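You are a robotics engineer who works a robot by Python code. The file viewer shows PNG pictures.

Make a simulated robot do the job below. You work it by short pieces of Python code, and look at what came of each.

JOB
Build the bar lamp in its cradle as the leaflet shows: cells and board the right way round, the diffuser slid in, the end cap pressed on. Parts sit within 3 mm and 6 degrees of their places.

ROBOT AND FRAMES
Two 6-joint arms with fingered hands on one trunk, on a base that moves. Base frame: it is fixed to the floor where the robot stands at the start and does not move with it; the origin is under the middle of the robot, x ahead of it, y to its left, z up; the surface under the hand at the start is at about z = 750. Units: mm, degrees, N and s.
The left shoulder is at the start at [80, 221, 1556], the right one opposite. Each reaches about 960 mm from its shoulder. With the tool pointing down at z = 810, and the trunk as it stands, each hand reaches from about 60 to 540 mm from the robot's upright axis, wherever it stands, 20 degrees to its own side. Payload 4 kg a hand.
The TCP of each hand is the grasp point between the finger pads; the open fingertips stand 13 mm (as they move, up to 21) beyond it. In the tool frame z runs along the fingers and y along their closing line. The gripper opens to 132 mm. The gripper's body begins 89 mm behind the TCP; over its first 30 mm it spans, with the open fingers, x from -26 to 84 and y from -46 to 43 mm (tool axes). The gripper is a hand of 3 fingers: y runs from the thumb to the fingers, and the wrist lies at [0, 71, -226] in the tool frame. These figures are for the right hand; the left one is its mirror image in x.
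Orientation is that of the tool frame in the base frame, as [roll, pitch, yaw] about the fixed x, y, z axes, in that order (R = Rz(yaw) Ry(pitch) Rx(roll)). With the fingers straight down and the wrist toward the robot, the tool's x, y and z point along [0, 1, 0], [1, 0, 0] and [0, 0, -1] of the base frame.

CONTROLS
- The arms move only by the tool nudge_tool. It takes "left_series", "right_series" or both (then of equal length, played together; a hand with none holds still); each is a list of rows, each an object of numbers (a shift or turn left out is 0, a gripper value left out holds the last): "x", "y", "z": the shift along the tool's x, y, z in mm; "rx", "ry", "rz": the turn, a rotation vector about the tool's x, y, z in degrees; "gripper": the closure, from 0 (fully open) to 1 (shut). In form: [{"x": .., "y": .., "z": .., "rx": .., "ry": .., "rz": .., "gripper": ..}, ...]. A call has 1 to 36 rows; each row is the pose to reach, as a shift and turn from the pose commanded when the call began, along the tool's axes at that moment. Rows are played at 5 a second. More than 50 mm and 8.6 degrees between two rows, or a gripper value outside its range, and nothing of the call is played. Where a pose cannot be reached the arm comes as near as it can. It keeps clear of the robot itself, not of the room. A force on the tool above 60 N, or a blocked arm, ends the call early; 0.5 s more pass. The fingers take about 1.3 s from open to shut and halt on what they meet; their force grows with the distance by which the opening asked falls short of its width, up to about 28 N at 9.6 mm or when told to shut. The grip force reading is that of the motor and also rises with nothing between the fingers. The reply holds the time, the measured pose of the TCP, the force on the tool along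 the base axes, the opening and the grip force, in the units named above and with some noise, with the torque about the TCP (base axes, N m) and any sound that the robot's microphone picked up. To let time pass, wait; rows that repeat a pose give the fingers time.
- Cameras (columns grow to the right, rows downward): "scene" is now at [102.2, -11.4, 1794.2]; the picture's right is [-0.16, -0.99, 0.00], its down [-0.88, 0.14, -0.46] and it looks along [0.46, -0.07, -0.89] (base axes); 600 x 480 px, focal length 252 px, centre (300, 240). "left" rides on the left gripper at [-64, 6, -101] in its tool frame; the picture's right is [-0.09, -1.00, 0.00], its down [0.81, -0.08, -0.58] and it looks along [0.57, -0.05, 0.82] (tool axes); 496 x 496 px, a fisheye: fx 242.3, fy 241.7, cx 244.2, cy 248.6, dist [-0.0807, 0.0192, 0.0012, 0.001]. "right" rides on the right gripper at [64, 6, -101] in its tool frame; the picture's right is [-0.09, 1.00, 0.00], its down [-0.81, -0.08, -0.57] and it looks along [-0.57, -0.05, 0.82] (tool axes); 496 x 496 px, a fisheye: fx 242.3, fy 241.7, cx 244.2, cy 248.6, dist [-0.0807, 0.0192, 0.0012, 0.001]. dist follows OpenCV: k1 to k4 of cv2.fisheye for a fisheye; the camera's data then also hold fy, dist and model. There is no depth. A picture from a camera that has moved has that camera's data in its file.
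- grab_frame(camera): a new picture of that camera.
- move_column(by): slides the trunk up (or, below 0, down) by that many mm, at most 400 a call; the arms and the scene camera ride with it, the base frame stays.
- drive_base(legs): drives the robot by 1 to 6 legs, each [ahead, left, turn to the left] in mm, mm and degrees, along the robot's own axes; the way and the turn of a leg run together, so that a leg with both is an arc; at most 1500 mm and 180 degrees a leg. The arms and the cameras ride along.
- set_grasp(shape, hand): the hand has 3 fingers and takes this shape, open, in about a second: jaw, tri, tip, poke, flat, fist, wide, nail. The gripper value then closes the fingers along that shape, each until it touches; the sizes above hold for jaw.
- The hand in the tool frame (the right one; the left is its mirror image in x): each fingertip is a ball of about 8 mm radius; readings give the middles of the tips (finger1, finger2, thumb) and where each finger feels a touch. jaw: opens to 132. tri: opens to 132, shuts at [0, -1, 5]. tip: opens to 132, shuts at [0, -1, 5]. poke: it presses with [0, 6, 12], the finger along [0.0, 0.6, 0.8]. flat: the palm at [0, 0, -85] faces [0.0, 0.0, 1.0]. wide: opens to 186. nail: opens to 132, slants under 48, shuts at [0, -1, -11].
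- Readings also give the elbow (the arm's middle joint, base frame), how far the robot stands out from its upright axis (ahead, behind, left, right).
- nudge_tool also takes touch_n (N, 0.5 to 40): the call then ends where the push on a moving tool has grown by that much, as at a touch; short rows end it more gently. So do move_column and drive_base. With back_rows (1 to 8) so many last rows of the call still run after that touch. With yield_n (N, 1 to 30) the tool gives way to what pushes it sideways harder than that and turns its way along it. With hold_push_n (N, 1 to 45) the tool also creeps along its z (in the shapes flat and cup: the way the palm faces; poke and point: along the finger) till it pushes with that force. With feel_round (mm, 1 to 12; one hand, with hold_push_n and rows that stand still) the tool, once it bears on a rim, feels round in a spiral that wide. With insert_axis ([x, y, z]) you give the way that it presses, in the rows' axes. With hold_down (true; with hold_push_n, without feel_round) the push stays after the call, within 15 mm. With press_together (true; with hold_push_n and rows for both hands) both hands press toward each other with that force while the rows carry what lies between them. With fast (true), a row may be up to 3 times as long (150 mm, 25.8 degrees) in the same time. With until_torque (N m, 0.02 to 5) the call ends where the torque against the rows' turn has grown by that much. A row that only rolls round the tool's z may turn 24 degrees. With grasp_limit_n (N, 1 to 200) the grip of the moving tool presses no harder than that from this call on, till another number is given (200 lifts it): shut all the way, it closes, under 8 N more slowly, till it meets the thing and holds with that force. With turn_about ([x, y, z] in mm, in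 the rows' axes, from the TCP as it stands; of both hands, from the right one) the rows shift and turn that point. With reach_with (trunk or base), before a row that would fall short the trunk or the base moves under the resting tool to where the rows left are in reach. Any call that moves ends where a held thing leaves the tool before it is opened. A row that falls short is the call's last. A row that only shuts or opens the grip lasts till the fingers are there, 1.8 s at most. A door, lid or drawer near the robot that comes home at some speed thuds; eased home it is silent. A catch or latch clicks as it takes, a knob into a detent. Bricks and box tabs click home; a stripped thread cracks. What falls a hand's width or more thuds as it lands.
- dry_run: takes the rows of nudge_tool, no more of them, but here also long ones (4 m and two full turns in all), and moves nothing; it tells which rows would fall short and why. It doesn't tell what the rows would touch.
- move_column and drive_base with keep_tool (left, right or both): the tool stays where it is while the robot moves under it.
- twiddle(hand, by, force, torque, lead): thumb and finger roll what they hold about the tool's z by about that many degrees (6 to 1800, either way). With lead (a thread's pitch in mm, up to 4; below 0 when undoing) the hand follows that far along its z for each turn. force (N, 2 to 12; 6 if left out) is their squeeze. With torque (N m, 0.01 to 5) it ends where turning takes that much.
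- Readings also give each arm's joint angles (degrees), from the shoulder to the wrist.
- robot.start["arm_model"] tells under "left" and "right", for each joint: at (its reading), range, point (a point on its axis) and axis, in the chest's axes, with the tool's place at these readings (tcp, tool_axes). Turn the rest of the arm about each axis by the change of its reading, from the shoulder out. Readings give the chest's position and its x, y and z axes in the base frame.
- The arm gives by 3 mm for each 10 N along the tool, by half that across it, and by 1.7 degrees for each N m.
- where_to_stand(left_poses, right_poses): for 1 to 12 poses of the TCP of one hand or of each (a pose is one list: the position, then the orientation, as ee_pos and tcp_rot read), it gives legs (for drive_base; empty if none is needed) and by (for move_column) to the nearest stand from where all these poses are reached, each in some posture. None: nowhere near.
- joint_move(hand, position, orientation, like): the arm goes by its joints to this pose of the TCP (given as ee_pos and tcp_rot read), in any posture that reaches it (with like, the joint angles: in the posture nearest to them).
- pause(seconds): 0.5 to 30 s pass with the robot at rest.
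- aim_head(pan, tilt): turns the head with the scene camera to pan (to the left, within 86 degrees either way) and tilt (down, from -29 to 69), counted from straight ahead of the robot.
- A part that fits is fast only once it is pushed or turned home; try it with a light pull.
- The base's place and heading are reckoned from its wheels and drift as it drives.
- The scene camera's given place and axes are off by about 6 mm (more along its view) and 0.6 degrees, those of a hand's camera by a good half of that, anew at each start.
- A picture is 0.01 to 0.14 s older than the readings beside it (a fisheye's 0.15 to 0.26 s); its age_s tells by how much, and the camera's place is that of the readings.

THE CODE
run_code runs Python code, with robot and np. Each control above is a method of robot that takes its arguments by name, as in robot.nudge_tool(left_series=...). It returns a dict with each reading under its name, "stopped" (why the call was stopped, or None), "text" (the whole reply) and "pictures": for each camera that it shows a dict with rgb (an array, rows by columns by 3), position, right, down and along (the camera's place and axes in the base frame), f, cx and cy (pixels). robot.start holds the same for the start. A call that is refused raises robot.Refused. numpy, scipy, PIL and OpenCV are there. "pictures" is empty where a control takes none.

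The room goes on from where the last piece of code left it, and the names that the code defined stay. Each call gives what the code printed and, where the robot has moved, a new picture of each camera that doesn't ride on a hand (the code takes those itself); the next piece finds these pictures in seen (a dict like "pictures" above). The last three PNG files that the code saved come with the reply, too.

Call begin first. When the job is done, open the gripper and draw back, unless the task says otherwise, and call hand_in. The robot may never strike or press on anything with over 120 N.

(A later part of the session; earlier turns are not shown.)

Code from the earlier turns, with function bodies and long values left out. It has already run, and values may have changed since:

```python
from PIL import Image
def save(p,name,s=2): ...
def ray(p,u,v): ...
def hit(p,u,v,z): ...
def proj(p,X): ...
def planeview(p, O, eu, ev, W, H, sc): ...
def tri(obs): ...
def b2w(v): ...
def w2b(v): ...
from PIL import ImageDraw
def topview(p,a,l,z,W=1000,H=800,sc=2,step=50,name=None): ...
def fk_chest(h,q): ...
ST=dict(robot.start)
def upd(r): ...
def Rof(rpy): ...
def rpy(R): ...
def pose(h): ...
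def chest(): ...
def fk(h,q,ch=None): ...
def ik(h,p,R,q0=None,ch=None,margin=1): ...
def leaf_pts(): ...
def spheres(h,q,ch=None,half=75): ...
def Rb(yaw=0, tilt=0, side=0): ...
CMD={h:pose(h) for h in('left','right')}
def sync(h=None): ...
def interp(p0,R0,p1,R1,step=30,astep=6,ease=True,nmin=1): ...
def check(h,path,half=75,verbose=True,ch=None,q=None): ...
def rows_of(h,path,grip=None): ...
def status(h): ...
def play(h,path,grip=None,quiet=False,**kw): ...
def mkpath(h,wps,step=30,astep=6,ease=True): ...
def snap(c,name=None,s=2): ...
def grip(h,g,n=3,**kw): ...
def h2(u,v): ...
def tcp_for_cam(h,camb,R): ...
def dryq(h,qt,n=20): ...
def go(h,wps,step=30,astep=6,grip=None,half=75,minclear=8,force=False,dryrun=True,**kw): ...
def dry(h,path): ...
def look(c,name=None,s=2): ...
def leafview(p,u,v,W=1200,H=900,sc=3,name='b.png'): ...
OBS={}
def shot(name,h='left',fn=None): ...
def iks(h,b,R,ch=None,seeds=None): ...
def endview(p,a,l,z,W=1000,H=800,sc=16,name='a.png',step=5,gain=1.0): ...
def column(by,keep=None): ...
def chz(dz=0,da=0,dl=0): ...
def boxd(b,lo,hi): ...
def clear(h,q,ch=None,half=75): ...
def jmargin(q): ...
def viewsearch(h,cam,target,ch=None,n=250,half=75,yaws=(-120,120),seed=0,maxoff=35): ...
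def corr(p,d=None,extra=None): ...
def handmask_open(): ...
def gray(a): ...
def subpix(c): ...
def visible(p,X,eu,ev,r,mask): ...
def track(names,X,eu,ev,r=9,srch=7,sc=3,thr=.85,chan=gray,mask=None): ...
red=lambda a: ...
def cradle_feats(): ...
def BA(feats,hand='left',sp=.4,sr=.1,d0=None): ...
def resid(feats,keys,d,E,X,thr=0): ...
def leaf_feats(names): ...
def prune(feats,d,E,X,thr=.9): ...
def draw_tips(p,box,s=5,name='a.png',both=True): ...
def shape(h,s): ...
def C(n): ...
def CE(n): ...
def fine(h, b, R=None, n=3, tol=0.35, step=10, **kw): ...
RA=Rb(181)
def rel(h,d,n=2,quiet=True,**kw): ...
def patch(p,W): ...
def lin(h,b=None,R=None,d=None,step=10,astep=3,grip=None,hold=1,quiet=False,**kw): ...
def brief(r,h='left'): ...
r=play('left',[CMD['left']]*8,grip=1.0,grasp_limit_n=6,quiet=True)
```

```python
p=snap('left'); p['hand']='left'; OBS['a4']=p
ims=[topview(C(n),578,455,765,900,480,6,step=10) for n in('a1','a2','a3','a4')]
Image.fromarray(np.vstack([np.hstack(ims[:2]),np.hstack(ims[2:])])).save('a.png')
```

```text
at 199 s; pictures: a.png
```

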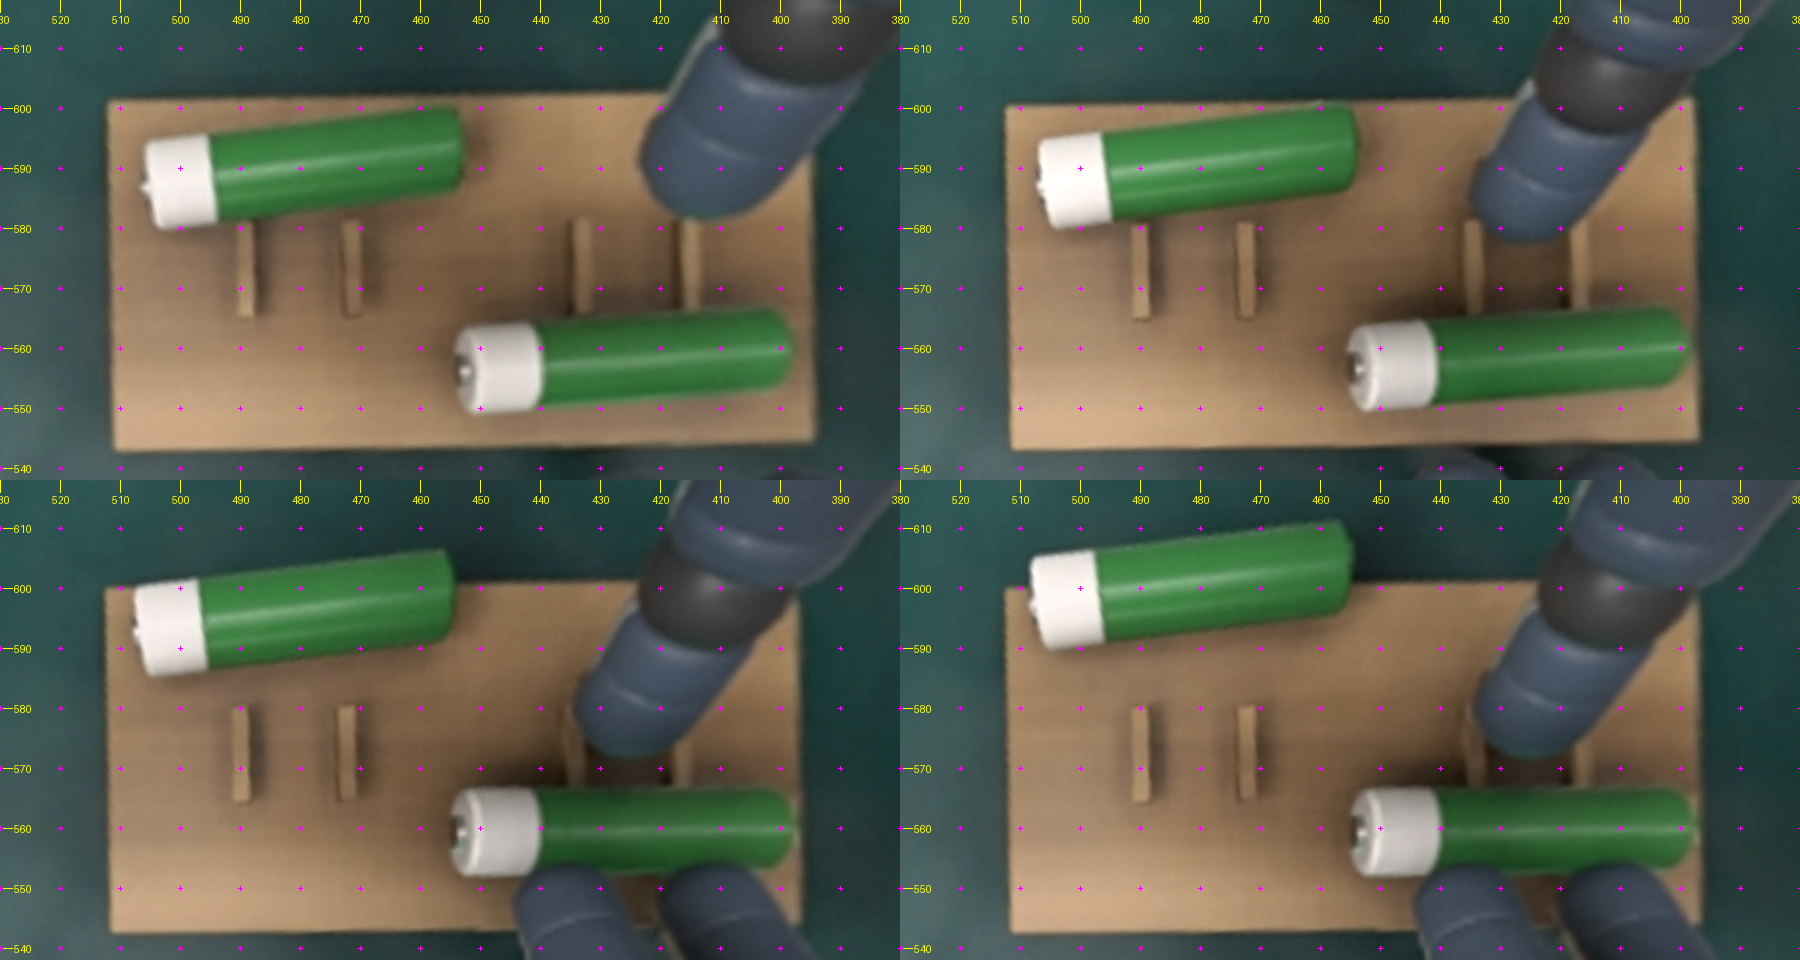

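```python
p=snap('left','a.png'); p['hand']='left'; OBS['a5']=p
```

```text
at 202 s; pictures: a.png
```

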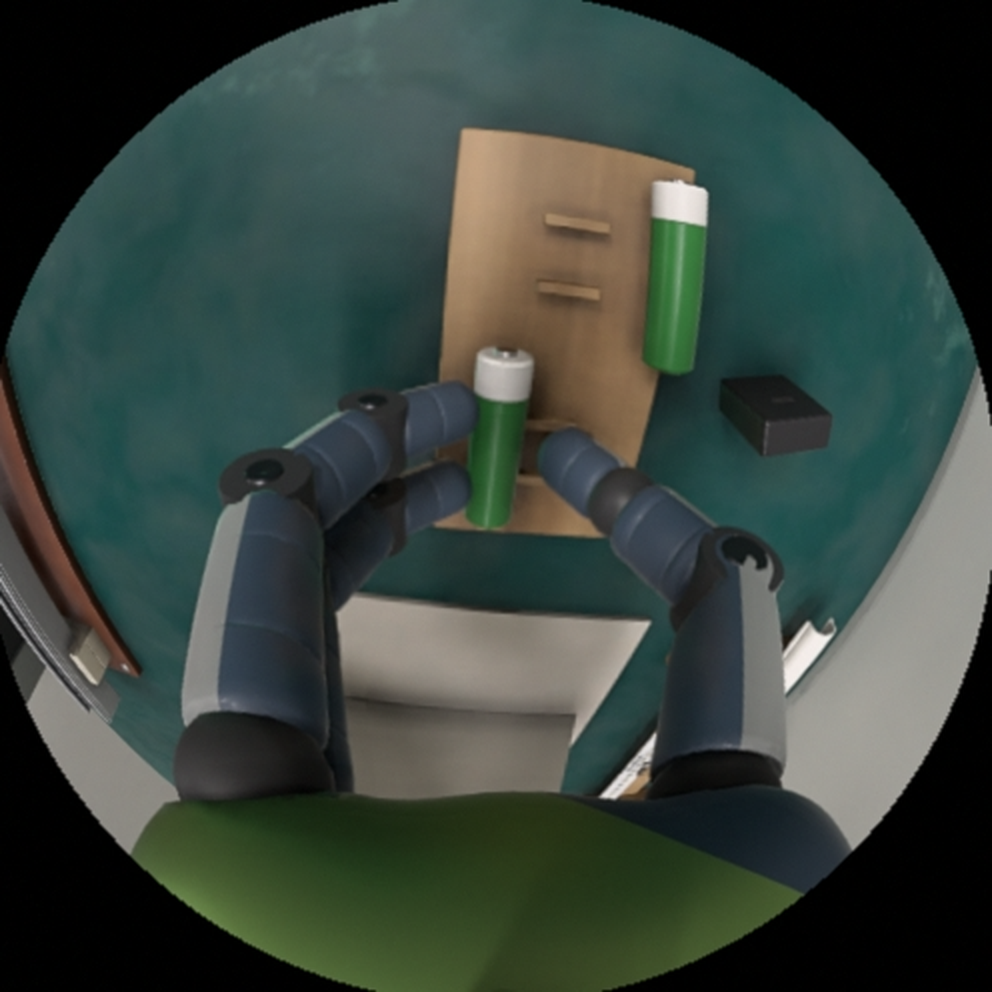

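```python
r=play('left',[(CMD['left'][0]+b2w([0,0,1.5]),CMD['left'][1]),(CMD['left'][0]+b2w([0,0,3]),CMD['left'][1])],grip=0.78,quiet=True); brief(r)
p=shot('a6'); upd(robot.pause(seconds=2)); p=shot('a7',fn='b.png')
ims=[topview(C(n),583,455,767,900,540,6,step=10) for n in('a4','a5','a6','a7')]
Image.fromarray(np.vstack([np.hstack(ims[:2]),np.hstack(ims[2:])])).save('a.png')
```

```text
[557.6 427.3 779.2] F [-0.6 -0.1 -0.3] T [-0.01, 0.04, 0.03] {'opening': 30.4, 'grip_force': 0.0, 'fingertips': [[-11.6, 23.2, 5.3], [12.5, 23.6, 5.2], [0.1, -24.0, 3.5]]} {"left joints allow a turn about the tool's z of": [120.0, 0.0]} None
at 209 s; pictures: scene, b.png, a.png
```

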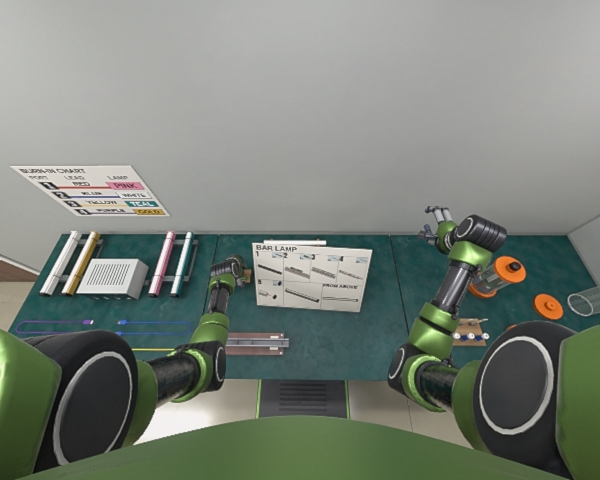

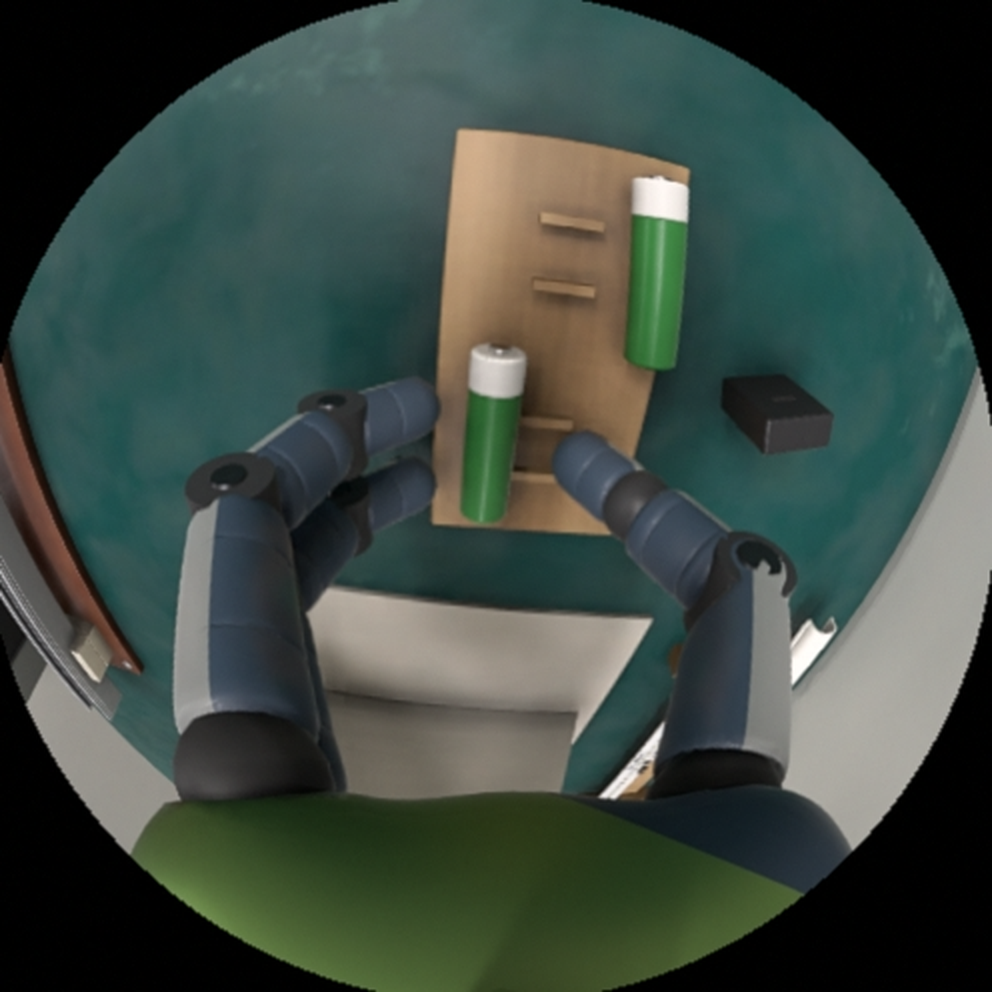

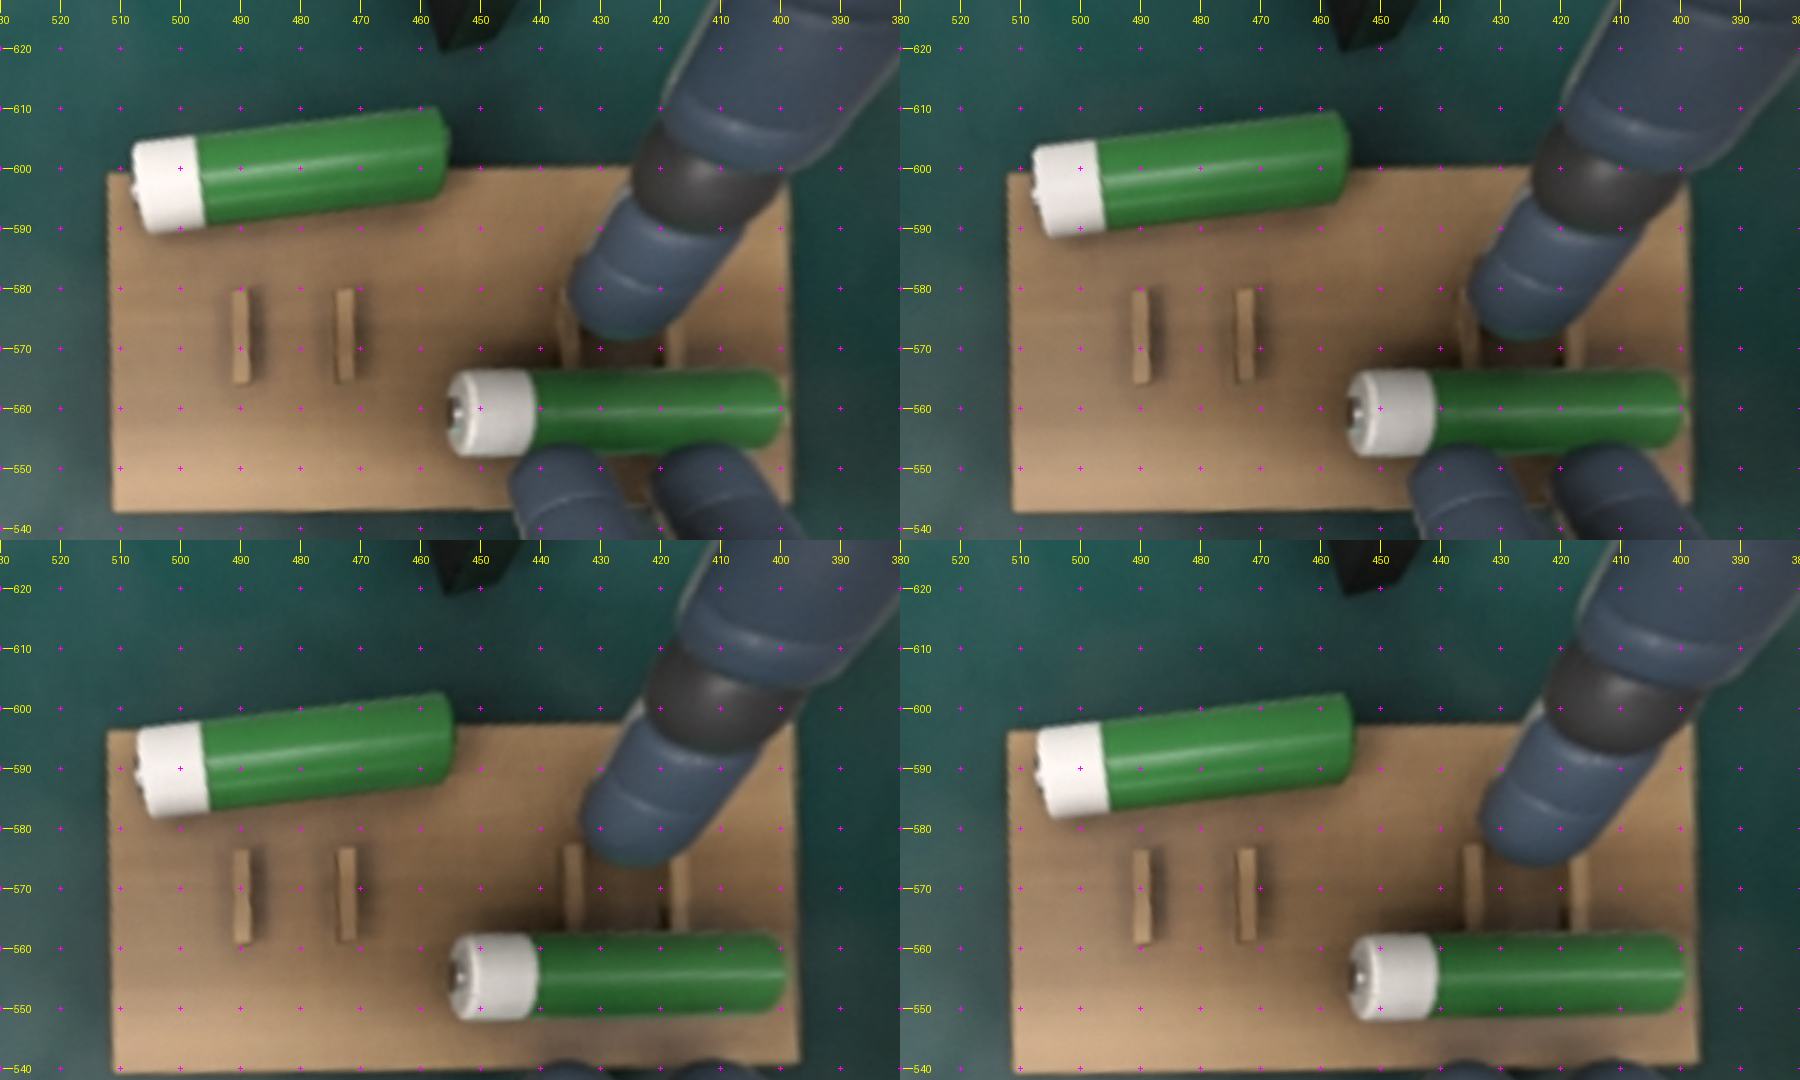

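```python
lin('left',d=[0,0,25],quiet=True)
RB=Rb(185.5,14)
def tcp_for(pt,R,v): return np.asarray(pt,float)-w2b(R@np.asarray(v,float))
tB=tcp_for([591.7,480.5,772],RB,[0,-.5,4.7]); print(tB)
go('left',[(tB+[0,0,28],RB)],half=23,step=20)
grip('left',0.8,quiet=True)
lin('left',tB+[0,0,14+1.5],RB)
p=shot('b1',fn='a.png'); brief(ST)
def overlay_top(p,a,l,z,pts,name='b.png',W=1000,H=700,sc=8):
    im=topview(p,a,l,z,W,H,sc,step=10); d=ImageDraw.Draw(im)
    for (pa,pl,r) in pts:
        x=W/2-(pl-l)*sc; y=H/2-(pa-a)*sc; d.ellipse([x-r*sc,y-r*sc,x+r*sc,y+r*sc],outline=(0,255,255))
    im.save(name)
tp,tR=pose('left'); tips=[w2b(tp+tR@np.array(t)) for t in ST['left_fingertips']]; print(np.array(tips))
overlay_top(corr(p),585,480,769.5,[(t[0],t[1],8) for t in tips])
```

```text
[592.3 480.6 776.7]
left ikerr 0.0 dq 6 q [ 12.5  18.7   0.   47.6   5.2 -40.7 169.1] {'wall': (137, 'palm'), 'leaf': (55, 'palm'), 'table': (118, 'palm'), 'obj': (10, 'tip/tray')}
left at [592.6 482.1 803.4] err [ 0.2  1.5 -1.3] [ 0.3  0.  -0.1] F [-0.2  0.2  0. ] open 30.9 gf 0.1 q [ 12.8  17.5   0.   49.4   5.2 -41.1 168.7] stop None
left at [592.  482.9 790.6] err [-0.4  2.3 -1.6] [ 0.3  0.  -0.1] F [-0.5 -0.4 -0.6] open 26.2 gf 0.1 q [ 12.7  19.3   0.   44.2   5.6 -37.8 168.3] stop None
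[592.  482.9 790.5] F [ 0.1 -0.2 -0.1] T [0.03, -0.02, 0.01] {'opening': 26.2, 'grip_force': 0.0, 'fingertips': [[-11.6, 21.0, 4.9], [12.4, 21.0, 4.7], [0.0, -23.1, 3.1]], 'mean force': [-0.24, 0.21, -0.04], 'touch': [[-11.5, 6.6, 5.2], [11.4, 7.0, 6.4], [-5.5, -22.2, 13.7]]} {"right joints allow a turn about the tool's z of": [210.0, -130.0], "left joints allow a turn about the tool's z of": [50.0, 0.0], 'stopped in row 6 (left hand)': "the force on the tool changed by as much as was asked; the commanded pose now lies on the row's line, as far along as the tool got"} None
[[569.5 492.4 790.9]
 [571.8 468.5 791. ]
 [613.6 485.  781.9]]
at 215 s; pictures: scene, a.png, b.png
```

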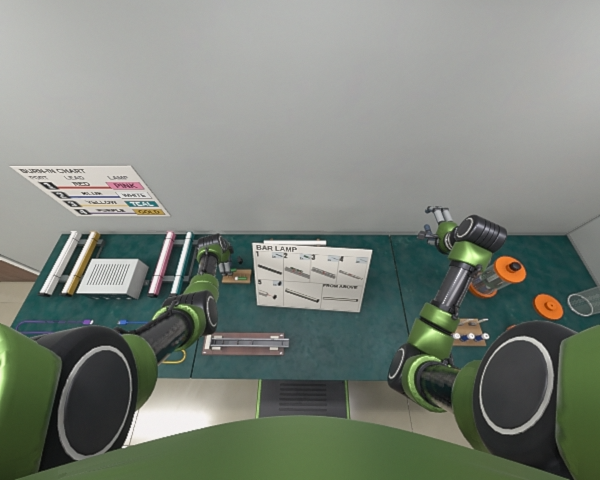

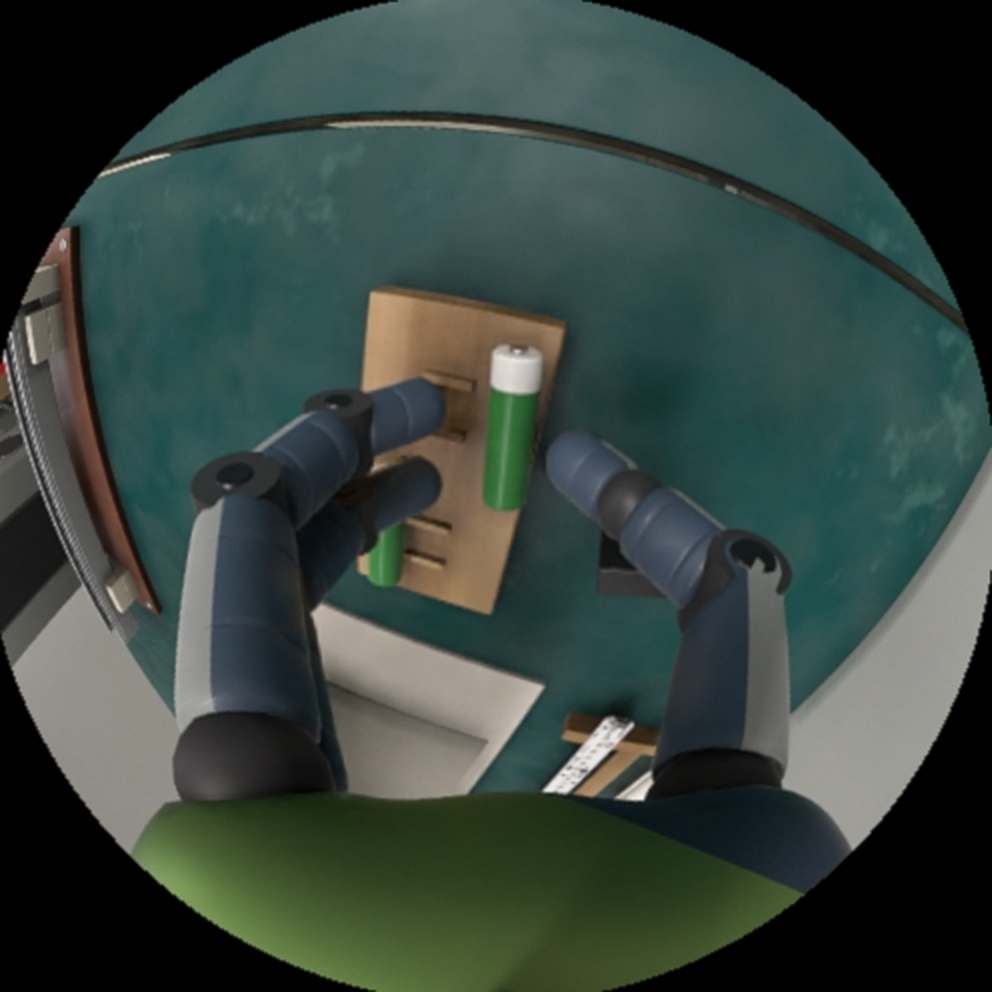

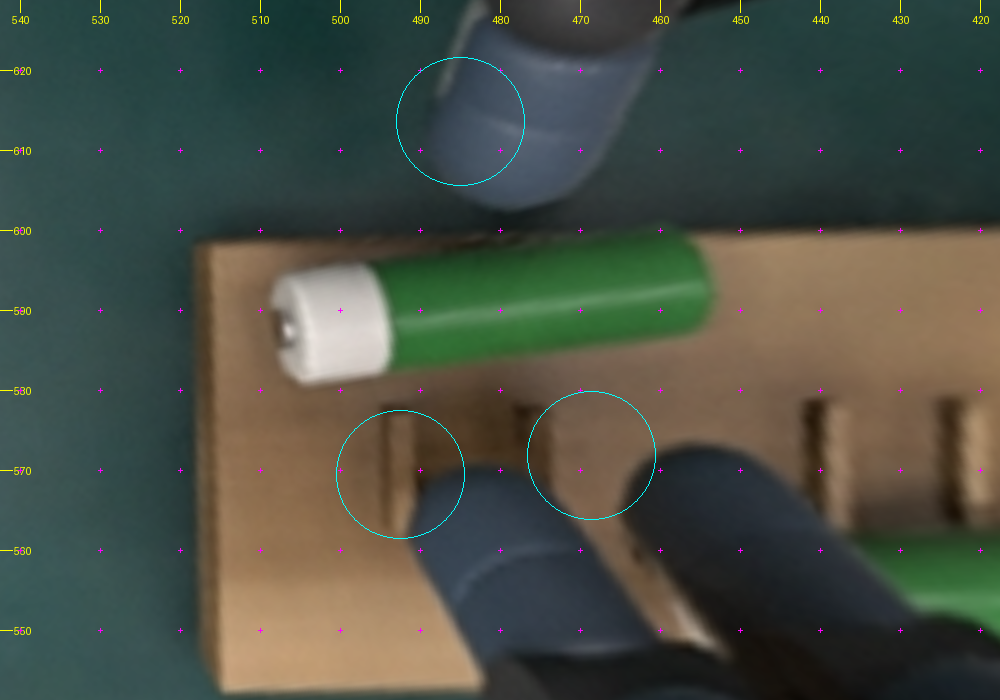

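```python
def upd(r):
    if 'left_ee_pos' in r: 
        ST.clear()
    for k,v in r.items():
        if k not in('pictures',): ST[k]=v
    return r
r=lin('left',d=[-0.8,-1,-9],step=4,quiet=True); brief(r)
r=lin('left',d=[0,0,-4.5],step=1,touch_n=1.8,quiet=True,hold=2); brief(r)
p=shot('b2',fn='a.png'); brief(ST)
tp,tR=pose('left'); tips=[w2b(tp+tR@np.array(t)) for t in ST['left_fingertips']]; print(np.array(tips))
overlay_top(corr(p),585,480,769.5,[(t[0],t[1],8) for t in tips])
```

```text
[590.1 481.2 780.9] F [ 0.1 -0.6  0.5] T [-0.02, 0.04, 0.01] {'opening': 26.2, 'grip_force': 0.0, 'fingertips': [[-11.6, 21.0, 4.9], [12.4, 21.0, 4.7], [0.0, -23.1, 3.1]]} {"left joints allow a turn about the tool's z of": [40.0, 0.0]} None
[592.1 481.6 777.2] F [0.8 0.8 0. ] T [0.0, 0.0, -0.02] {'mean force': [0.11, -0.14, 0.32], 'opening': 26.2, 'grip_force': 0.1, 'fingertips': [[-11.6, 21.0, 4.9], [12.4, 21.0, 4.7], [0.0, -23.1, 3.1]]} {"left joints allow a turn about the tool's z of": [30.0, 0.0]} None
[592.  481.6 777.2] F [-0.5  0.4 -0.2] T [0.02, 0.01, 0.0] {'mean force': [-0.03, -0.22, -0.19], 'opening': 26.2, 'grip_force': 0.1, 'fingertips': [[-11.6, 21.0, 4.9], [12.4, 21.0, 4.7], [0.0, -23.1, 3.1]]} {} None
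[[569.4 491.1 777.6]
 [571.8 467.3 777.7]
 [613.6 483.7 768.6]]
at 219 s; pictures: scene, a.png, b.png
```

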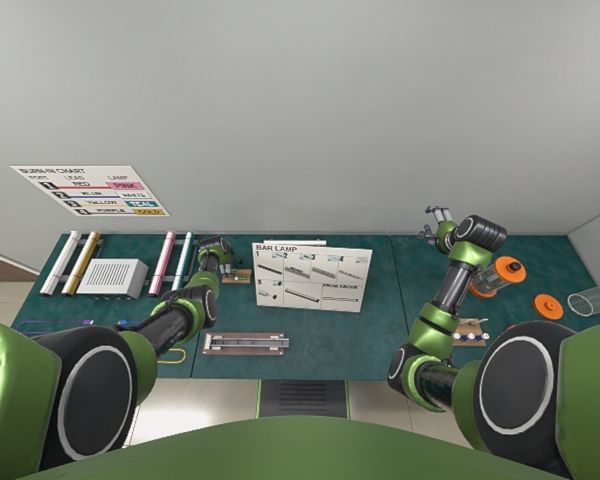

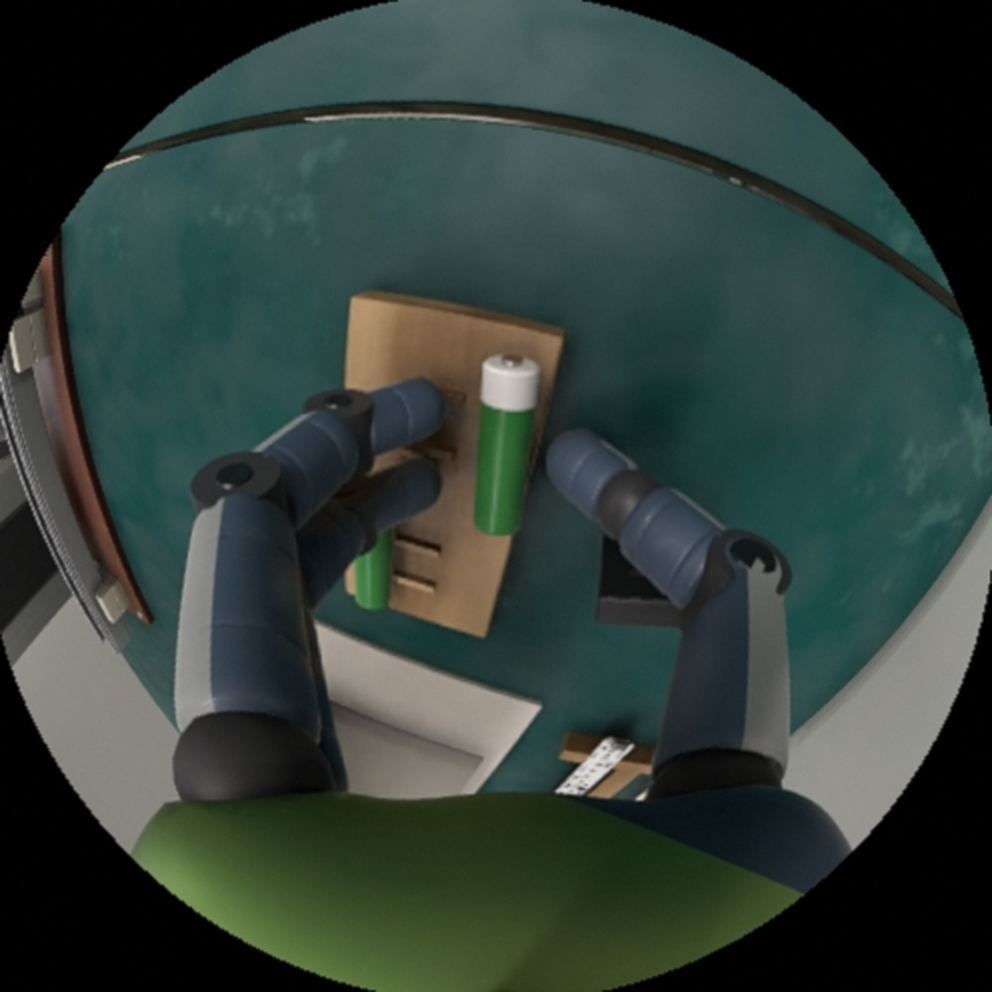

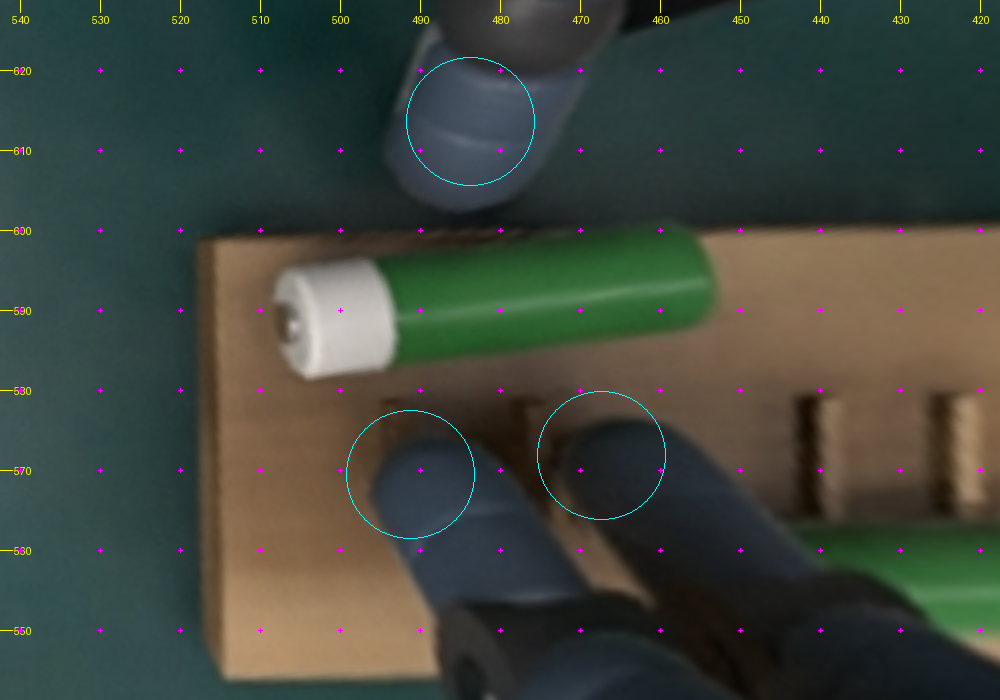

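```python
for i in range(2):
    r=rel('left',[0,0,-1],n=3); brief(r)
    if 'left_touch' in r and any(t is not None for t in r['left_touch']):
        r=rel('left',[0,0,1],n=3); brief(r); break
r=play('left',[CMD['left']]*8,grip=1.0,grasp_limit_n=5,quiet=True); brief(r)
p=shot('b3',fn='a.png'); brief(ST)
```

```text
[591.2 480.8 775.7] F [ 0.2  0.3 -1.1] T [-0.01, -0.02, 0.02] {'mean force': [-0.14, -0.15, 0.38], 'opening': 26.2, 'grip_force': 0.0, 'fingertips': [[-11.6, 21.0, 4.9], [12.4, 21.0, 4.7], [0.0, -23.1, 3.1]]} {"left joints allow a turn about the tool's z of": [30.0, 0.0]} None
[590.9 480.6 775.9] F [-0.7  0.4  1.1] T [-0.02, 0.01, 0.02] {'mean force': [-0.28, 0.21, 0.6], 'opening': 26.2, 'grip_force': 0.0, 'fingertips': [[-11.6, 21.0, 4.9], [12.4, 21.0, 4.7], [0.0, -23.1, 3.1]], 'touch': [None, [7.9, 19.7, 16.0], None]} {"left joints allow a turn about the tool's z of": [30.0, 0.0]} None
[591.1 480.6 775.9] F [ 0.1 -0.2  0.3] T [-0.01, -0.03, 0.0] {'mean force': [0.24, -0.06, 0.46], 'opening': 26.2, 'grip_force': 0.1, 'fingertips': [[-11.6, 21.0, 4.9], [12.4, 21.0, 4.7], [0.0, -23.1, 3.1]]} {"left joints allow a turn about the tool's z of": [30.0, 0.0]} None
[590.6 481.2 778.4] F [-1.6 -0.1  4.2] T [0.01, 0.09, 0.03] {'mean force': [-0.65, 0.57, 3.86], 'opening': 8.4, 'grip_force': 5.3, 'fingertips': [[-12.3, 13.3, 5.6], [13.0, 12.7, 5.3], [0.3, -12.2, 3.9]], 'touch': [[-10.4, 9.7, 11.0], [10.8, 7.7, 7.8], [-0.4, -6.1, 5.9]]} {"left joints allow a turn about the tool's z of": [30.0, 0.0]} None
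[590.6 481.2 778.4] F [-1.1 -0.2  4.4] T [0.01, 0.11, 0.02] {'mean force': [-0.56, -0.18, 3.82], 'opening': 8.4, 'grip_force': 5.3, 'fingertips': [[-12.3, 13.3, 5.6], [13.0, 12.7, 5.3], [0.3, -12.2, 3.9]], 'touch': [[-11.2, 9.4, 10.5], [11.0, 7.8, 7.4], [-0.1, -6.5, 5.7]]} {} None
at 224 s; pictures: scene, a.png
```

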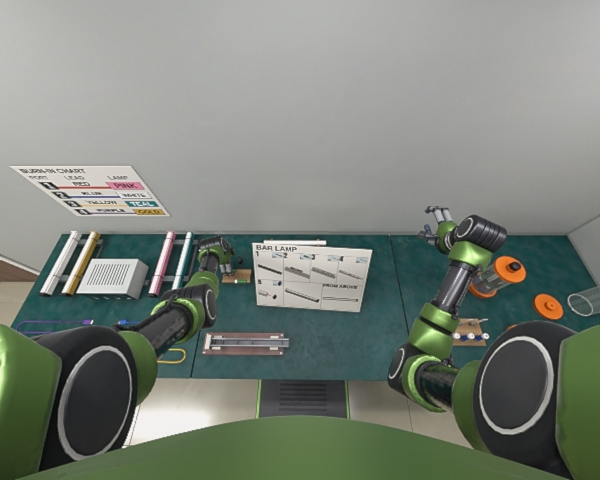

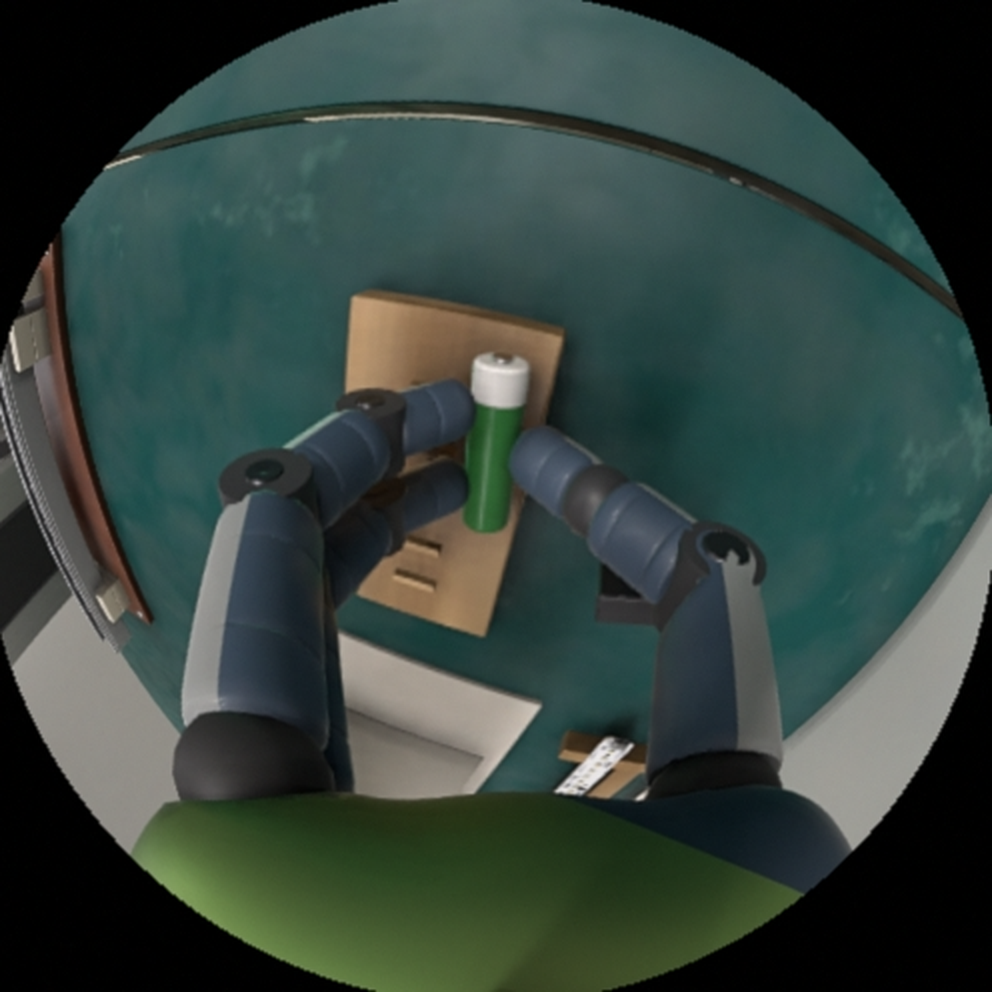

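```python
for dz in (1.5,1.5,2):
    r=rel('left',[0,0,dz],n=3); brief(r)
p=shot('b4',fn='a.png'); brief(ST)
```

```text
[592.1 480.  778.1] F [ 1.1 -0.4  0.8] T [0.01, -0.04, -0.02] {'mean force': [0.13, -0.29, 0.79], 'opening': 8.1, 'grip_force': 5.0, 'fingertips': [[-12.3, 13.3, 5.6], [13.0, 12.7, 5.3], [0.3, -12.9, 4.2]], 'touch': [[-11.6, 8.2, 7.6], [11.8, 7.2, 6.1], [0.2, -7.6, 5.9]]} {"left joints allow a turn about the tool's z of": [40.0, 0.0]} None
[589.9 479.7 778. ] F [0.4 0.5 0.2] T [0.05, 0.0, -0.01] {'mean force': [-0.04, 0.09, 0.09], 'opening': 8.1, 'grip_force': 4.9, 'fingertips': [[-12.3, 13.3, 5.6], [13.0, 12.7, 5.3], [0.3, -12.9, 4.2]], 'touch': [[-10.7, 6.1, 6.2], [12.4, 7.0, 5.9], [0.4, -6.5, 6.2]]} {"left joints allow a turn about the tool's z of": [40.0, 0.0]} None
[590.7 479.7 780.9] F [-1.   0.4 -0.1] T [-0.01, 0.02, 0.0] {'mean force': [-0.29, -0.27, -0.04], 'opening': 8.1, 'grip_force': 4.7, 'fingertips': [[-12.3, 13.3, 5.6], [13.0, 12.7, 5.3], [0.3, -12.9, 4.2]], 'touch': [[-10.4, 6.6, 6.4], [11.7, 7.5, 5.8], [0.1, -6.2, 6.1]]} {"left joints allow a turn about the tool's z of": [40.0, 0.0]} None
[590.8 479.7 780.9] F [-0.   0.4 -0.4] T [-0.02, 0.01, 0.0] {'mean force': [-0.02, -0.07, -0.4], 'opening': 8.1, 'grip_force': 5.1, 'fingertips': [[-12.3, 13.3, 5.6], [13.0, 12.7, 5.3], [0.3, -12.9, 4.2]], 'touch': [[-11.3, 6.9, 6.8], [11.8, 6.9, 5.3], [-0.6, -6.0, 6.3]]} {} None
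at 227 s; pictures: scene, a.png
```

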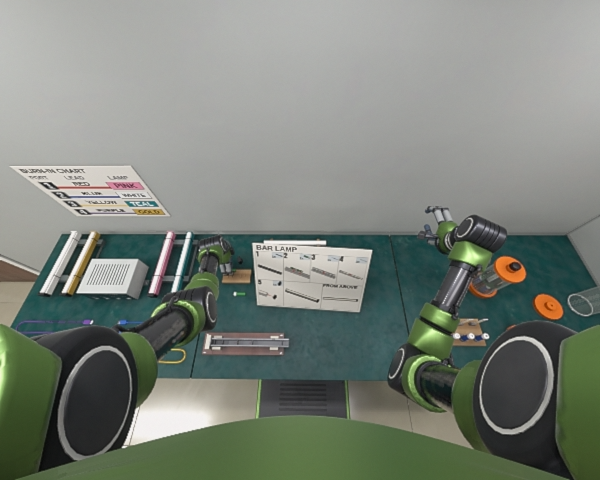

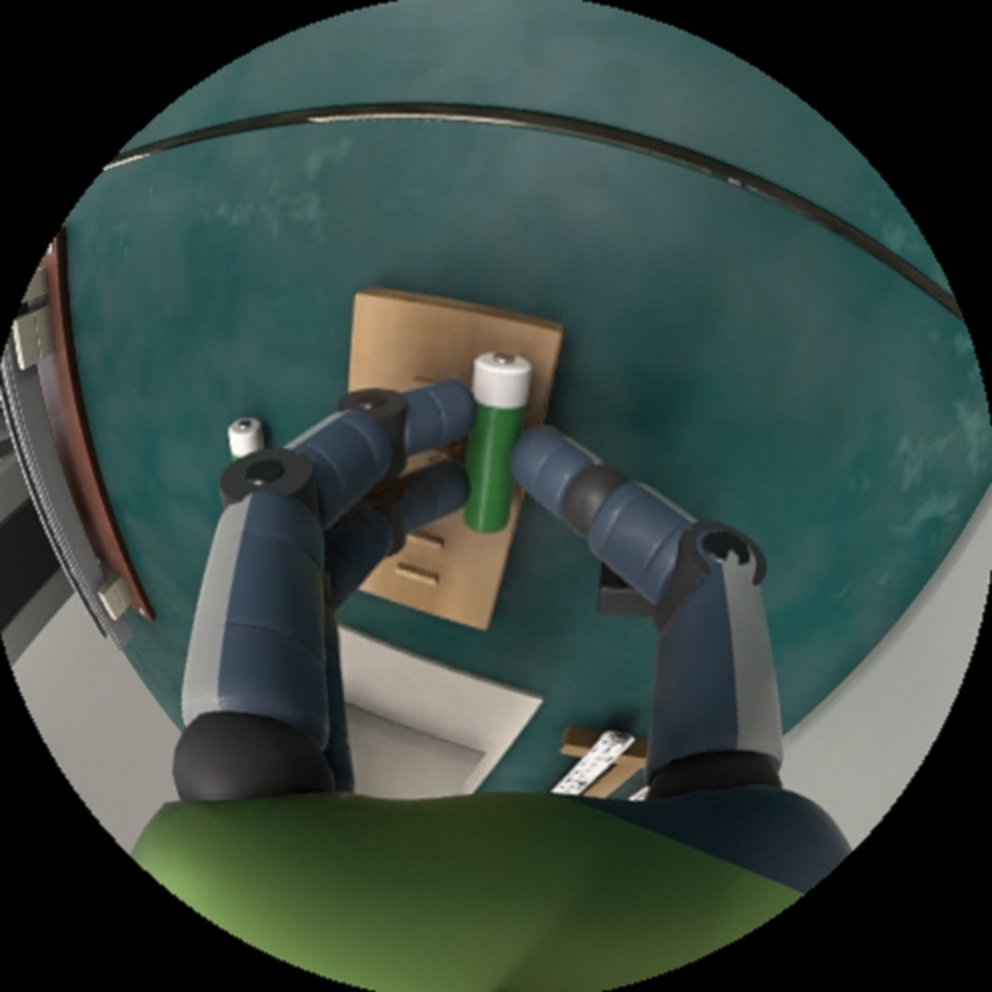

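```python
r=lin('left',d=[0,0,50],step=10,quiet=True); brief(r)
p=shot('b5',fn='a.png')
s1=snap('scene'); topview(s1,500,400,757,900,700,2,name='b.png')
```

```text
[591.2 480.8 830.8] F [-0.4  0.5 -0.5] T [0.02, 0.04, 0.0] {'opening': 8.1, 'grip_force': 4.8, 'fingertips': [[-12.3, 13.3, 5.6], [13.0, 12.7, 5.3], [0.3, -12.9, 4.2]], 'touch': [[-11.1, 7.1, 8.0], [11.7, 6.7, 6.2], [-0.1, -6.0, 6.2]]} {"left joints allow a turn about the tool's z of": [80.0, 0.0]} None
at 229 s; pictures: scene, a.png, b.png
```

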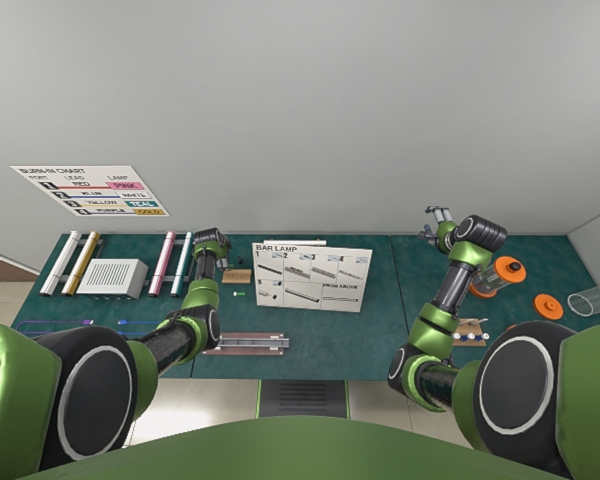

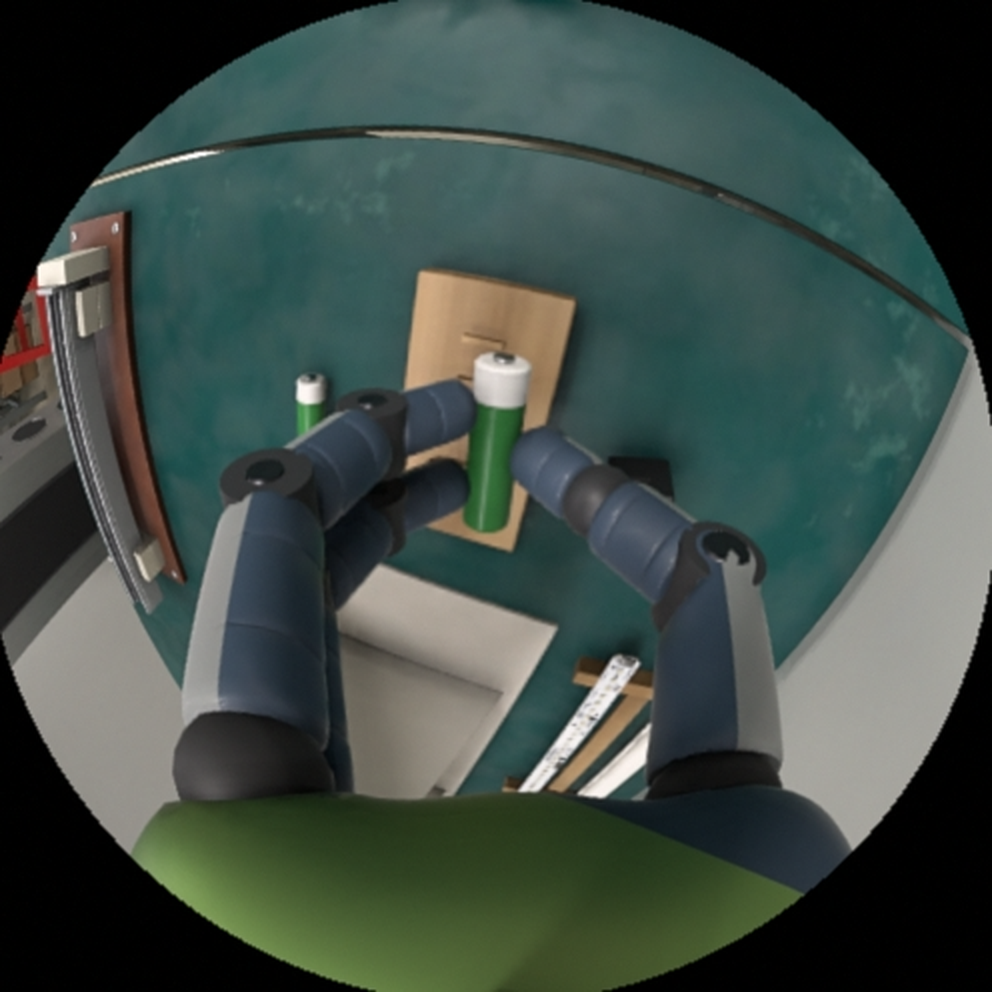

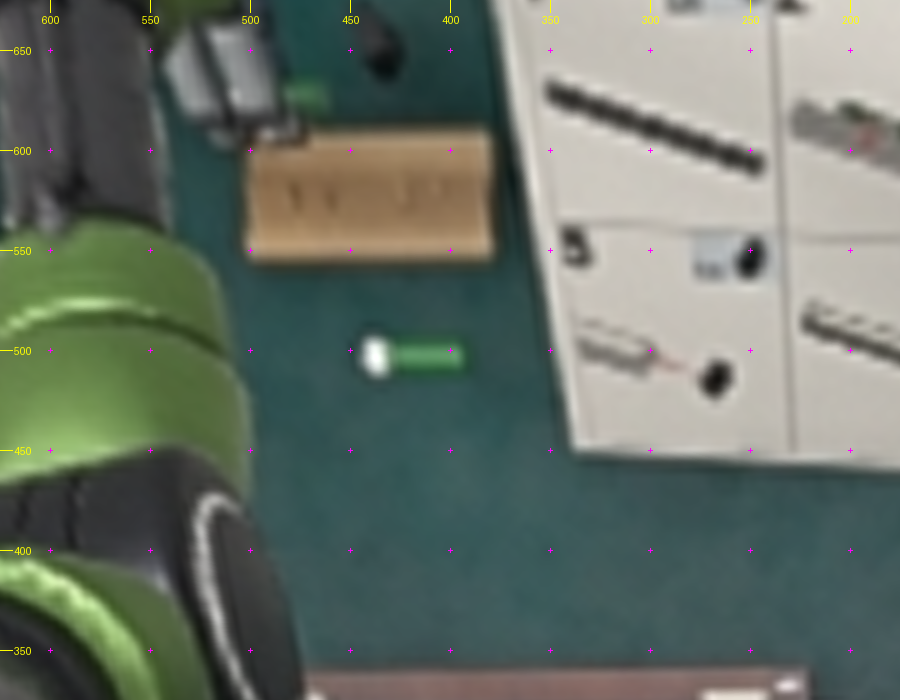

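```python
def toolcam(p):
    q=corr(p); tp,tR=p['tool']; q=dict(q)
    q['position']=tR.T@(q['position']-tp)
    for k in('right','down','along'): q[k]=tR.T@q[k]
    return q
for n in ('b5','b4','h1','e1'): 
    q=toolcam(OBS[n]); print(q['position'].round(2).tolist(),q['along'].round(4).tolist())
def drawpts(p,polys,box,s=6,name='a.png',cols=None):
    im=Image.fromarray(p['rgb']).crop(box); im=im.resize((im.width*s,im.height*s),Image.BICUBIC); dr=ImageDraw.Draw(im)
    for i,P_ in enumerate(polys):
        u=(proj(p,np.asarray(P_))-np.array(box[:2])+.5)*s
        for v in u: dr.ellipse([v[0]-.8,v[1]-.8,v[0]+.8,v[1]+.8],fill=(cols[i] if cols else (255,0,255)))
    if name: im.save(name)
    return im
def cellmodel(c,u,L=49.5,r=7,band=10):
    u=u/np.linalg.norm(u); e1=np.cross(u,[0,0,1.]); e1/=np.linalg.norm(e1); e2=np.cross(u,e1); th=np.linspace(0,2*np.pi,40)[:,None]
    circ=lambda s,rr:c+u*s+rr*(np.cos(th)*e1+np.sin(th)*e2)
    return [circ(L/2,r),circ(L/2-band,r),circ(-L/2,r),circ(L/2+1,2.5)]
q=toolcam(OBS['b5'])
ims=[drawpts(q,cellmodel(np.array([x,0.2,z]),np.array([-1,0,0.])),(215,165,285,275),8,None) for x,z in((-1,9),(0,11),(1.2,13))]
Image.fromarray(np.hstack(ims)).save('a.png')
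```

```text
[-62.34, 8.94, -103.5] [0.5742, -0.0586, 0.8166]
[-64.93, 7.7, -104.1] [0.5748, -0.0606, 0.8161]
[-63.32, 7.51, -102.73] [0.5741, -0.0609, 0.8165]
[-63.15, 9.27, -103.85] [0.5724, -0.0602, 0.8178]
at 229 s; pictures: a.png
```

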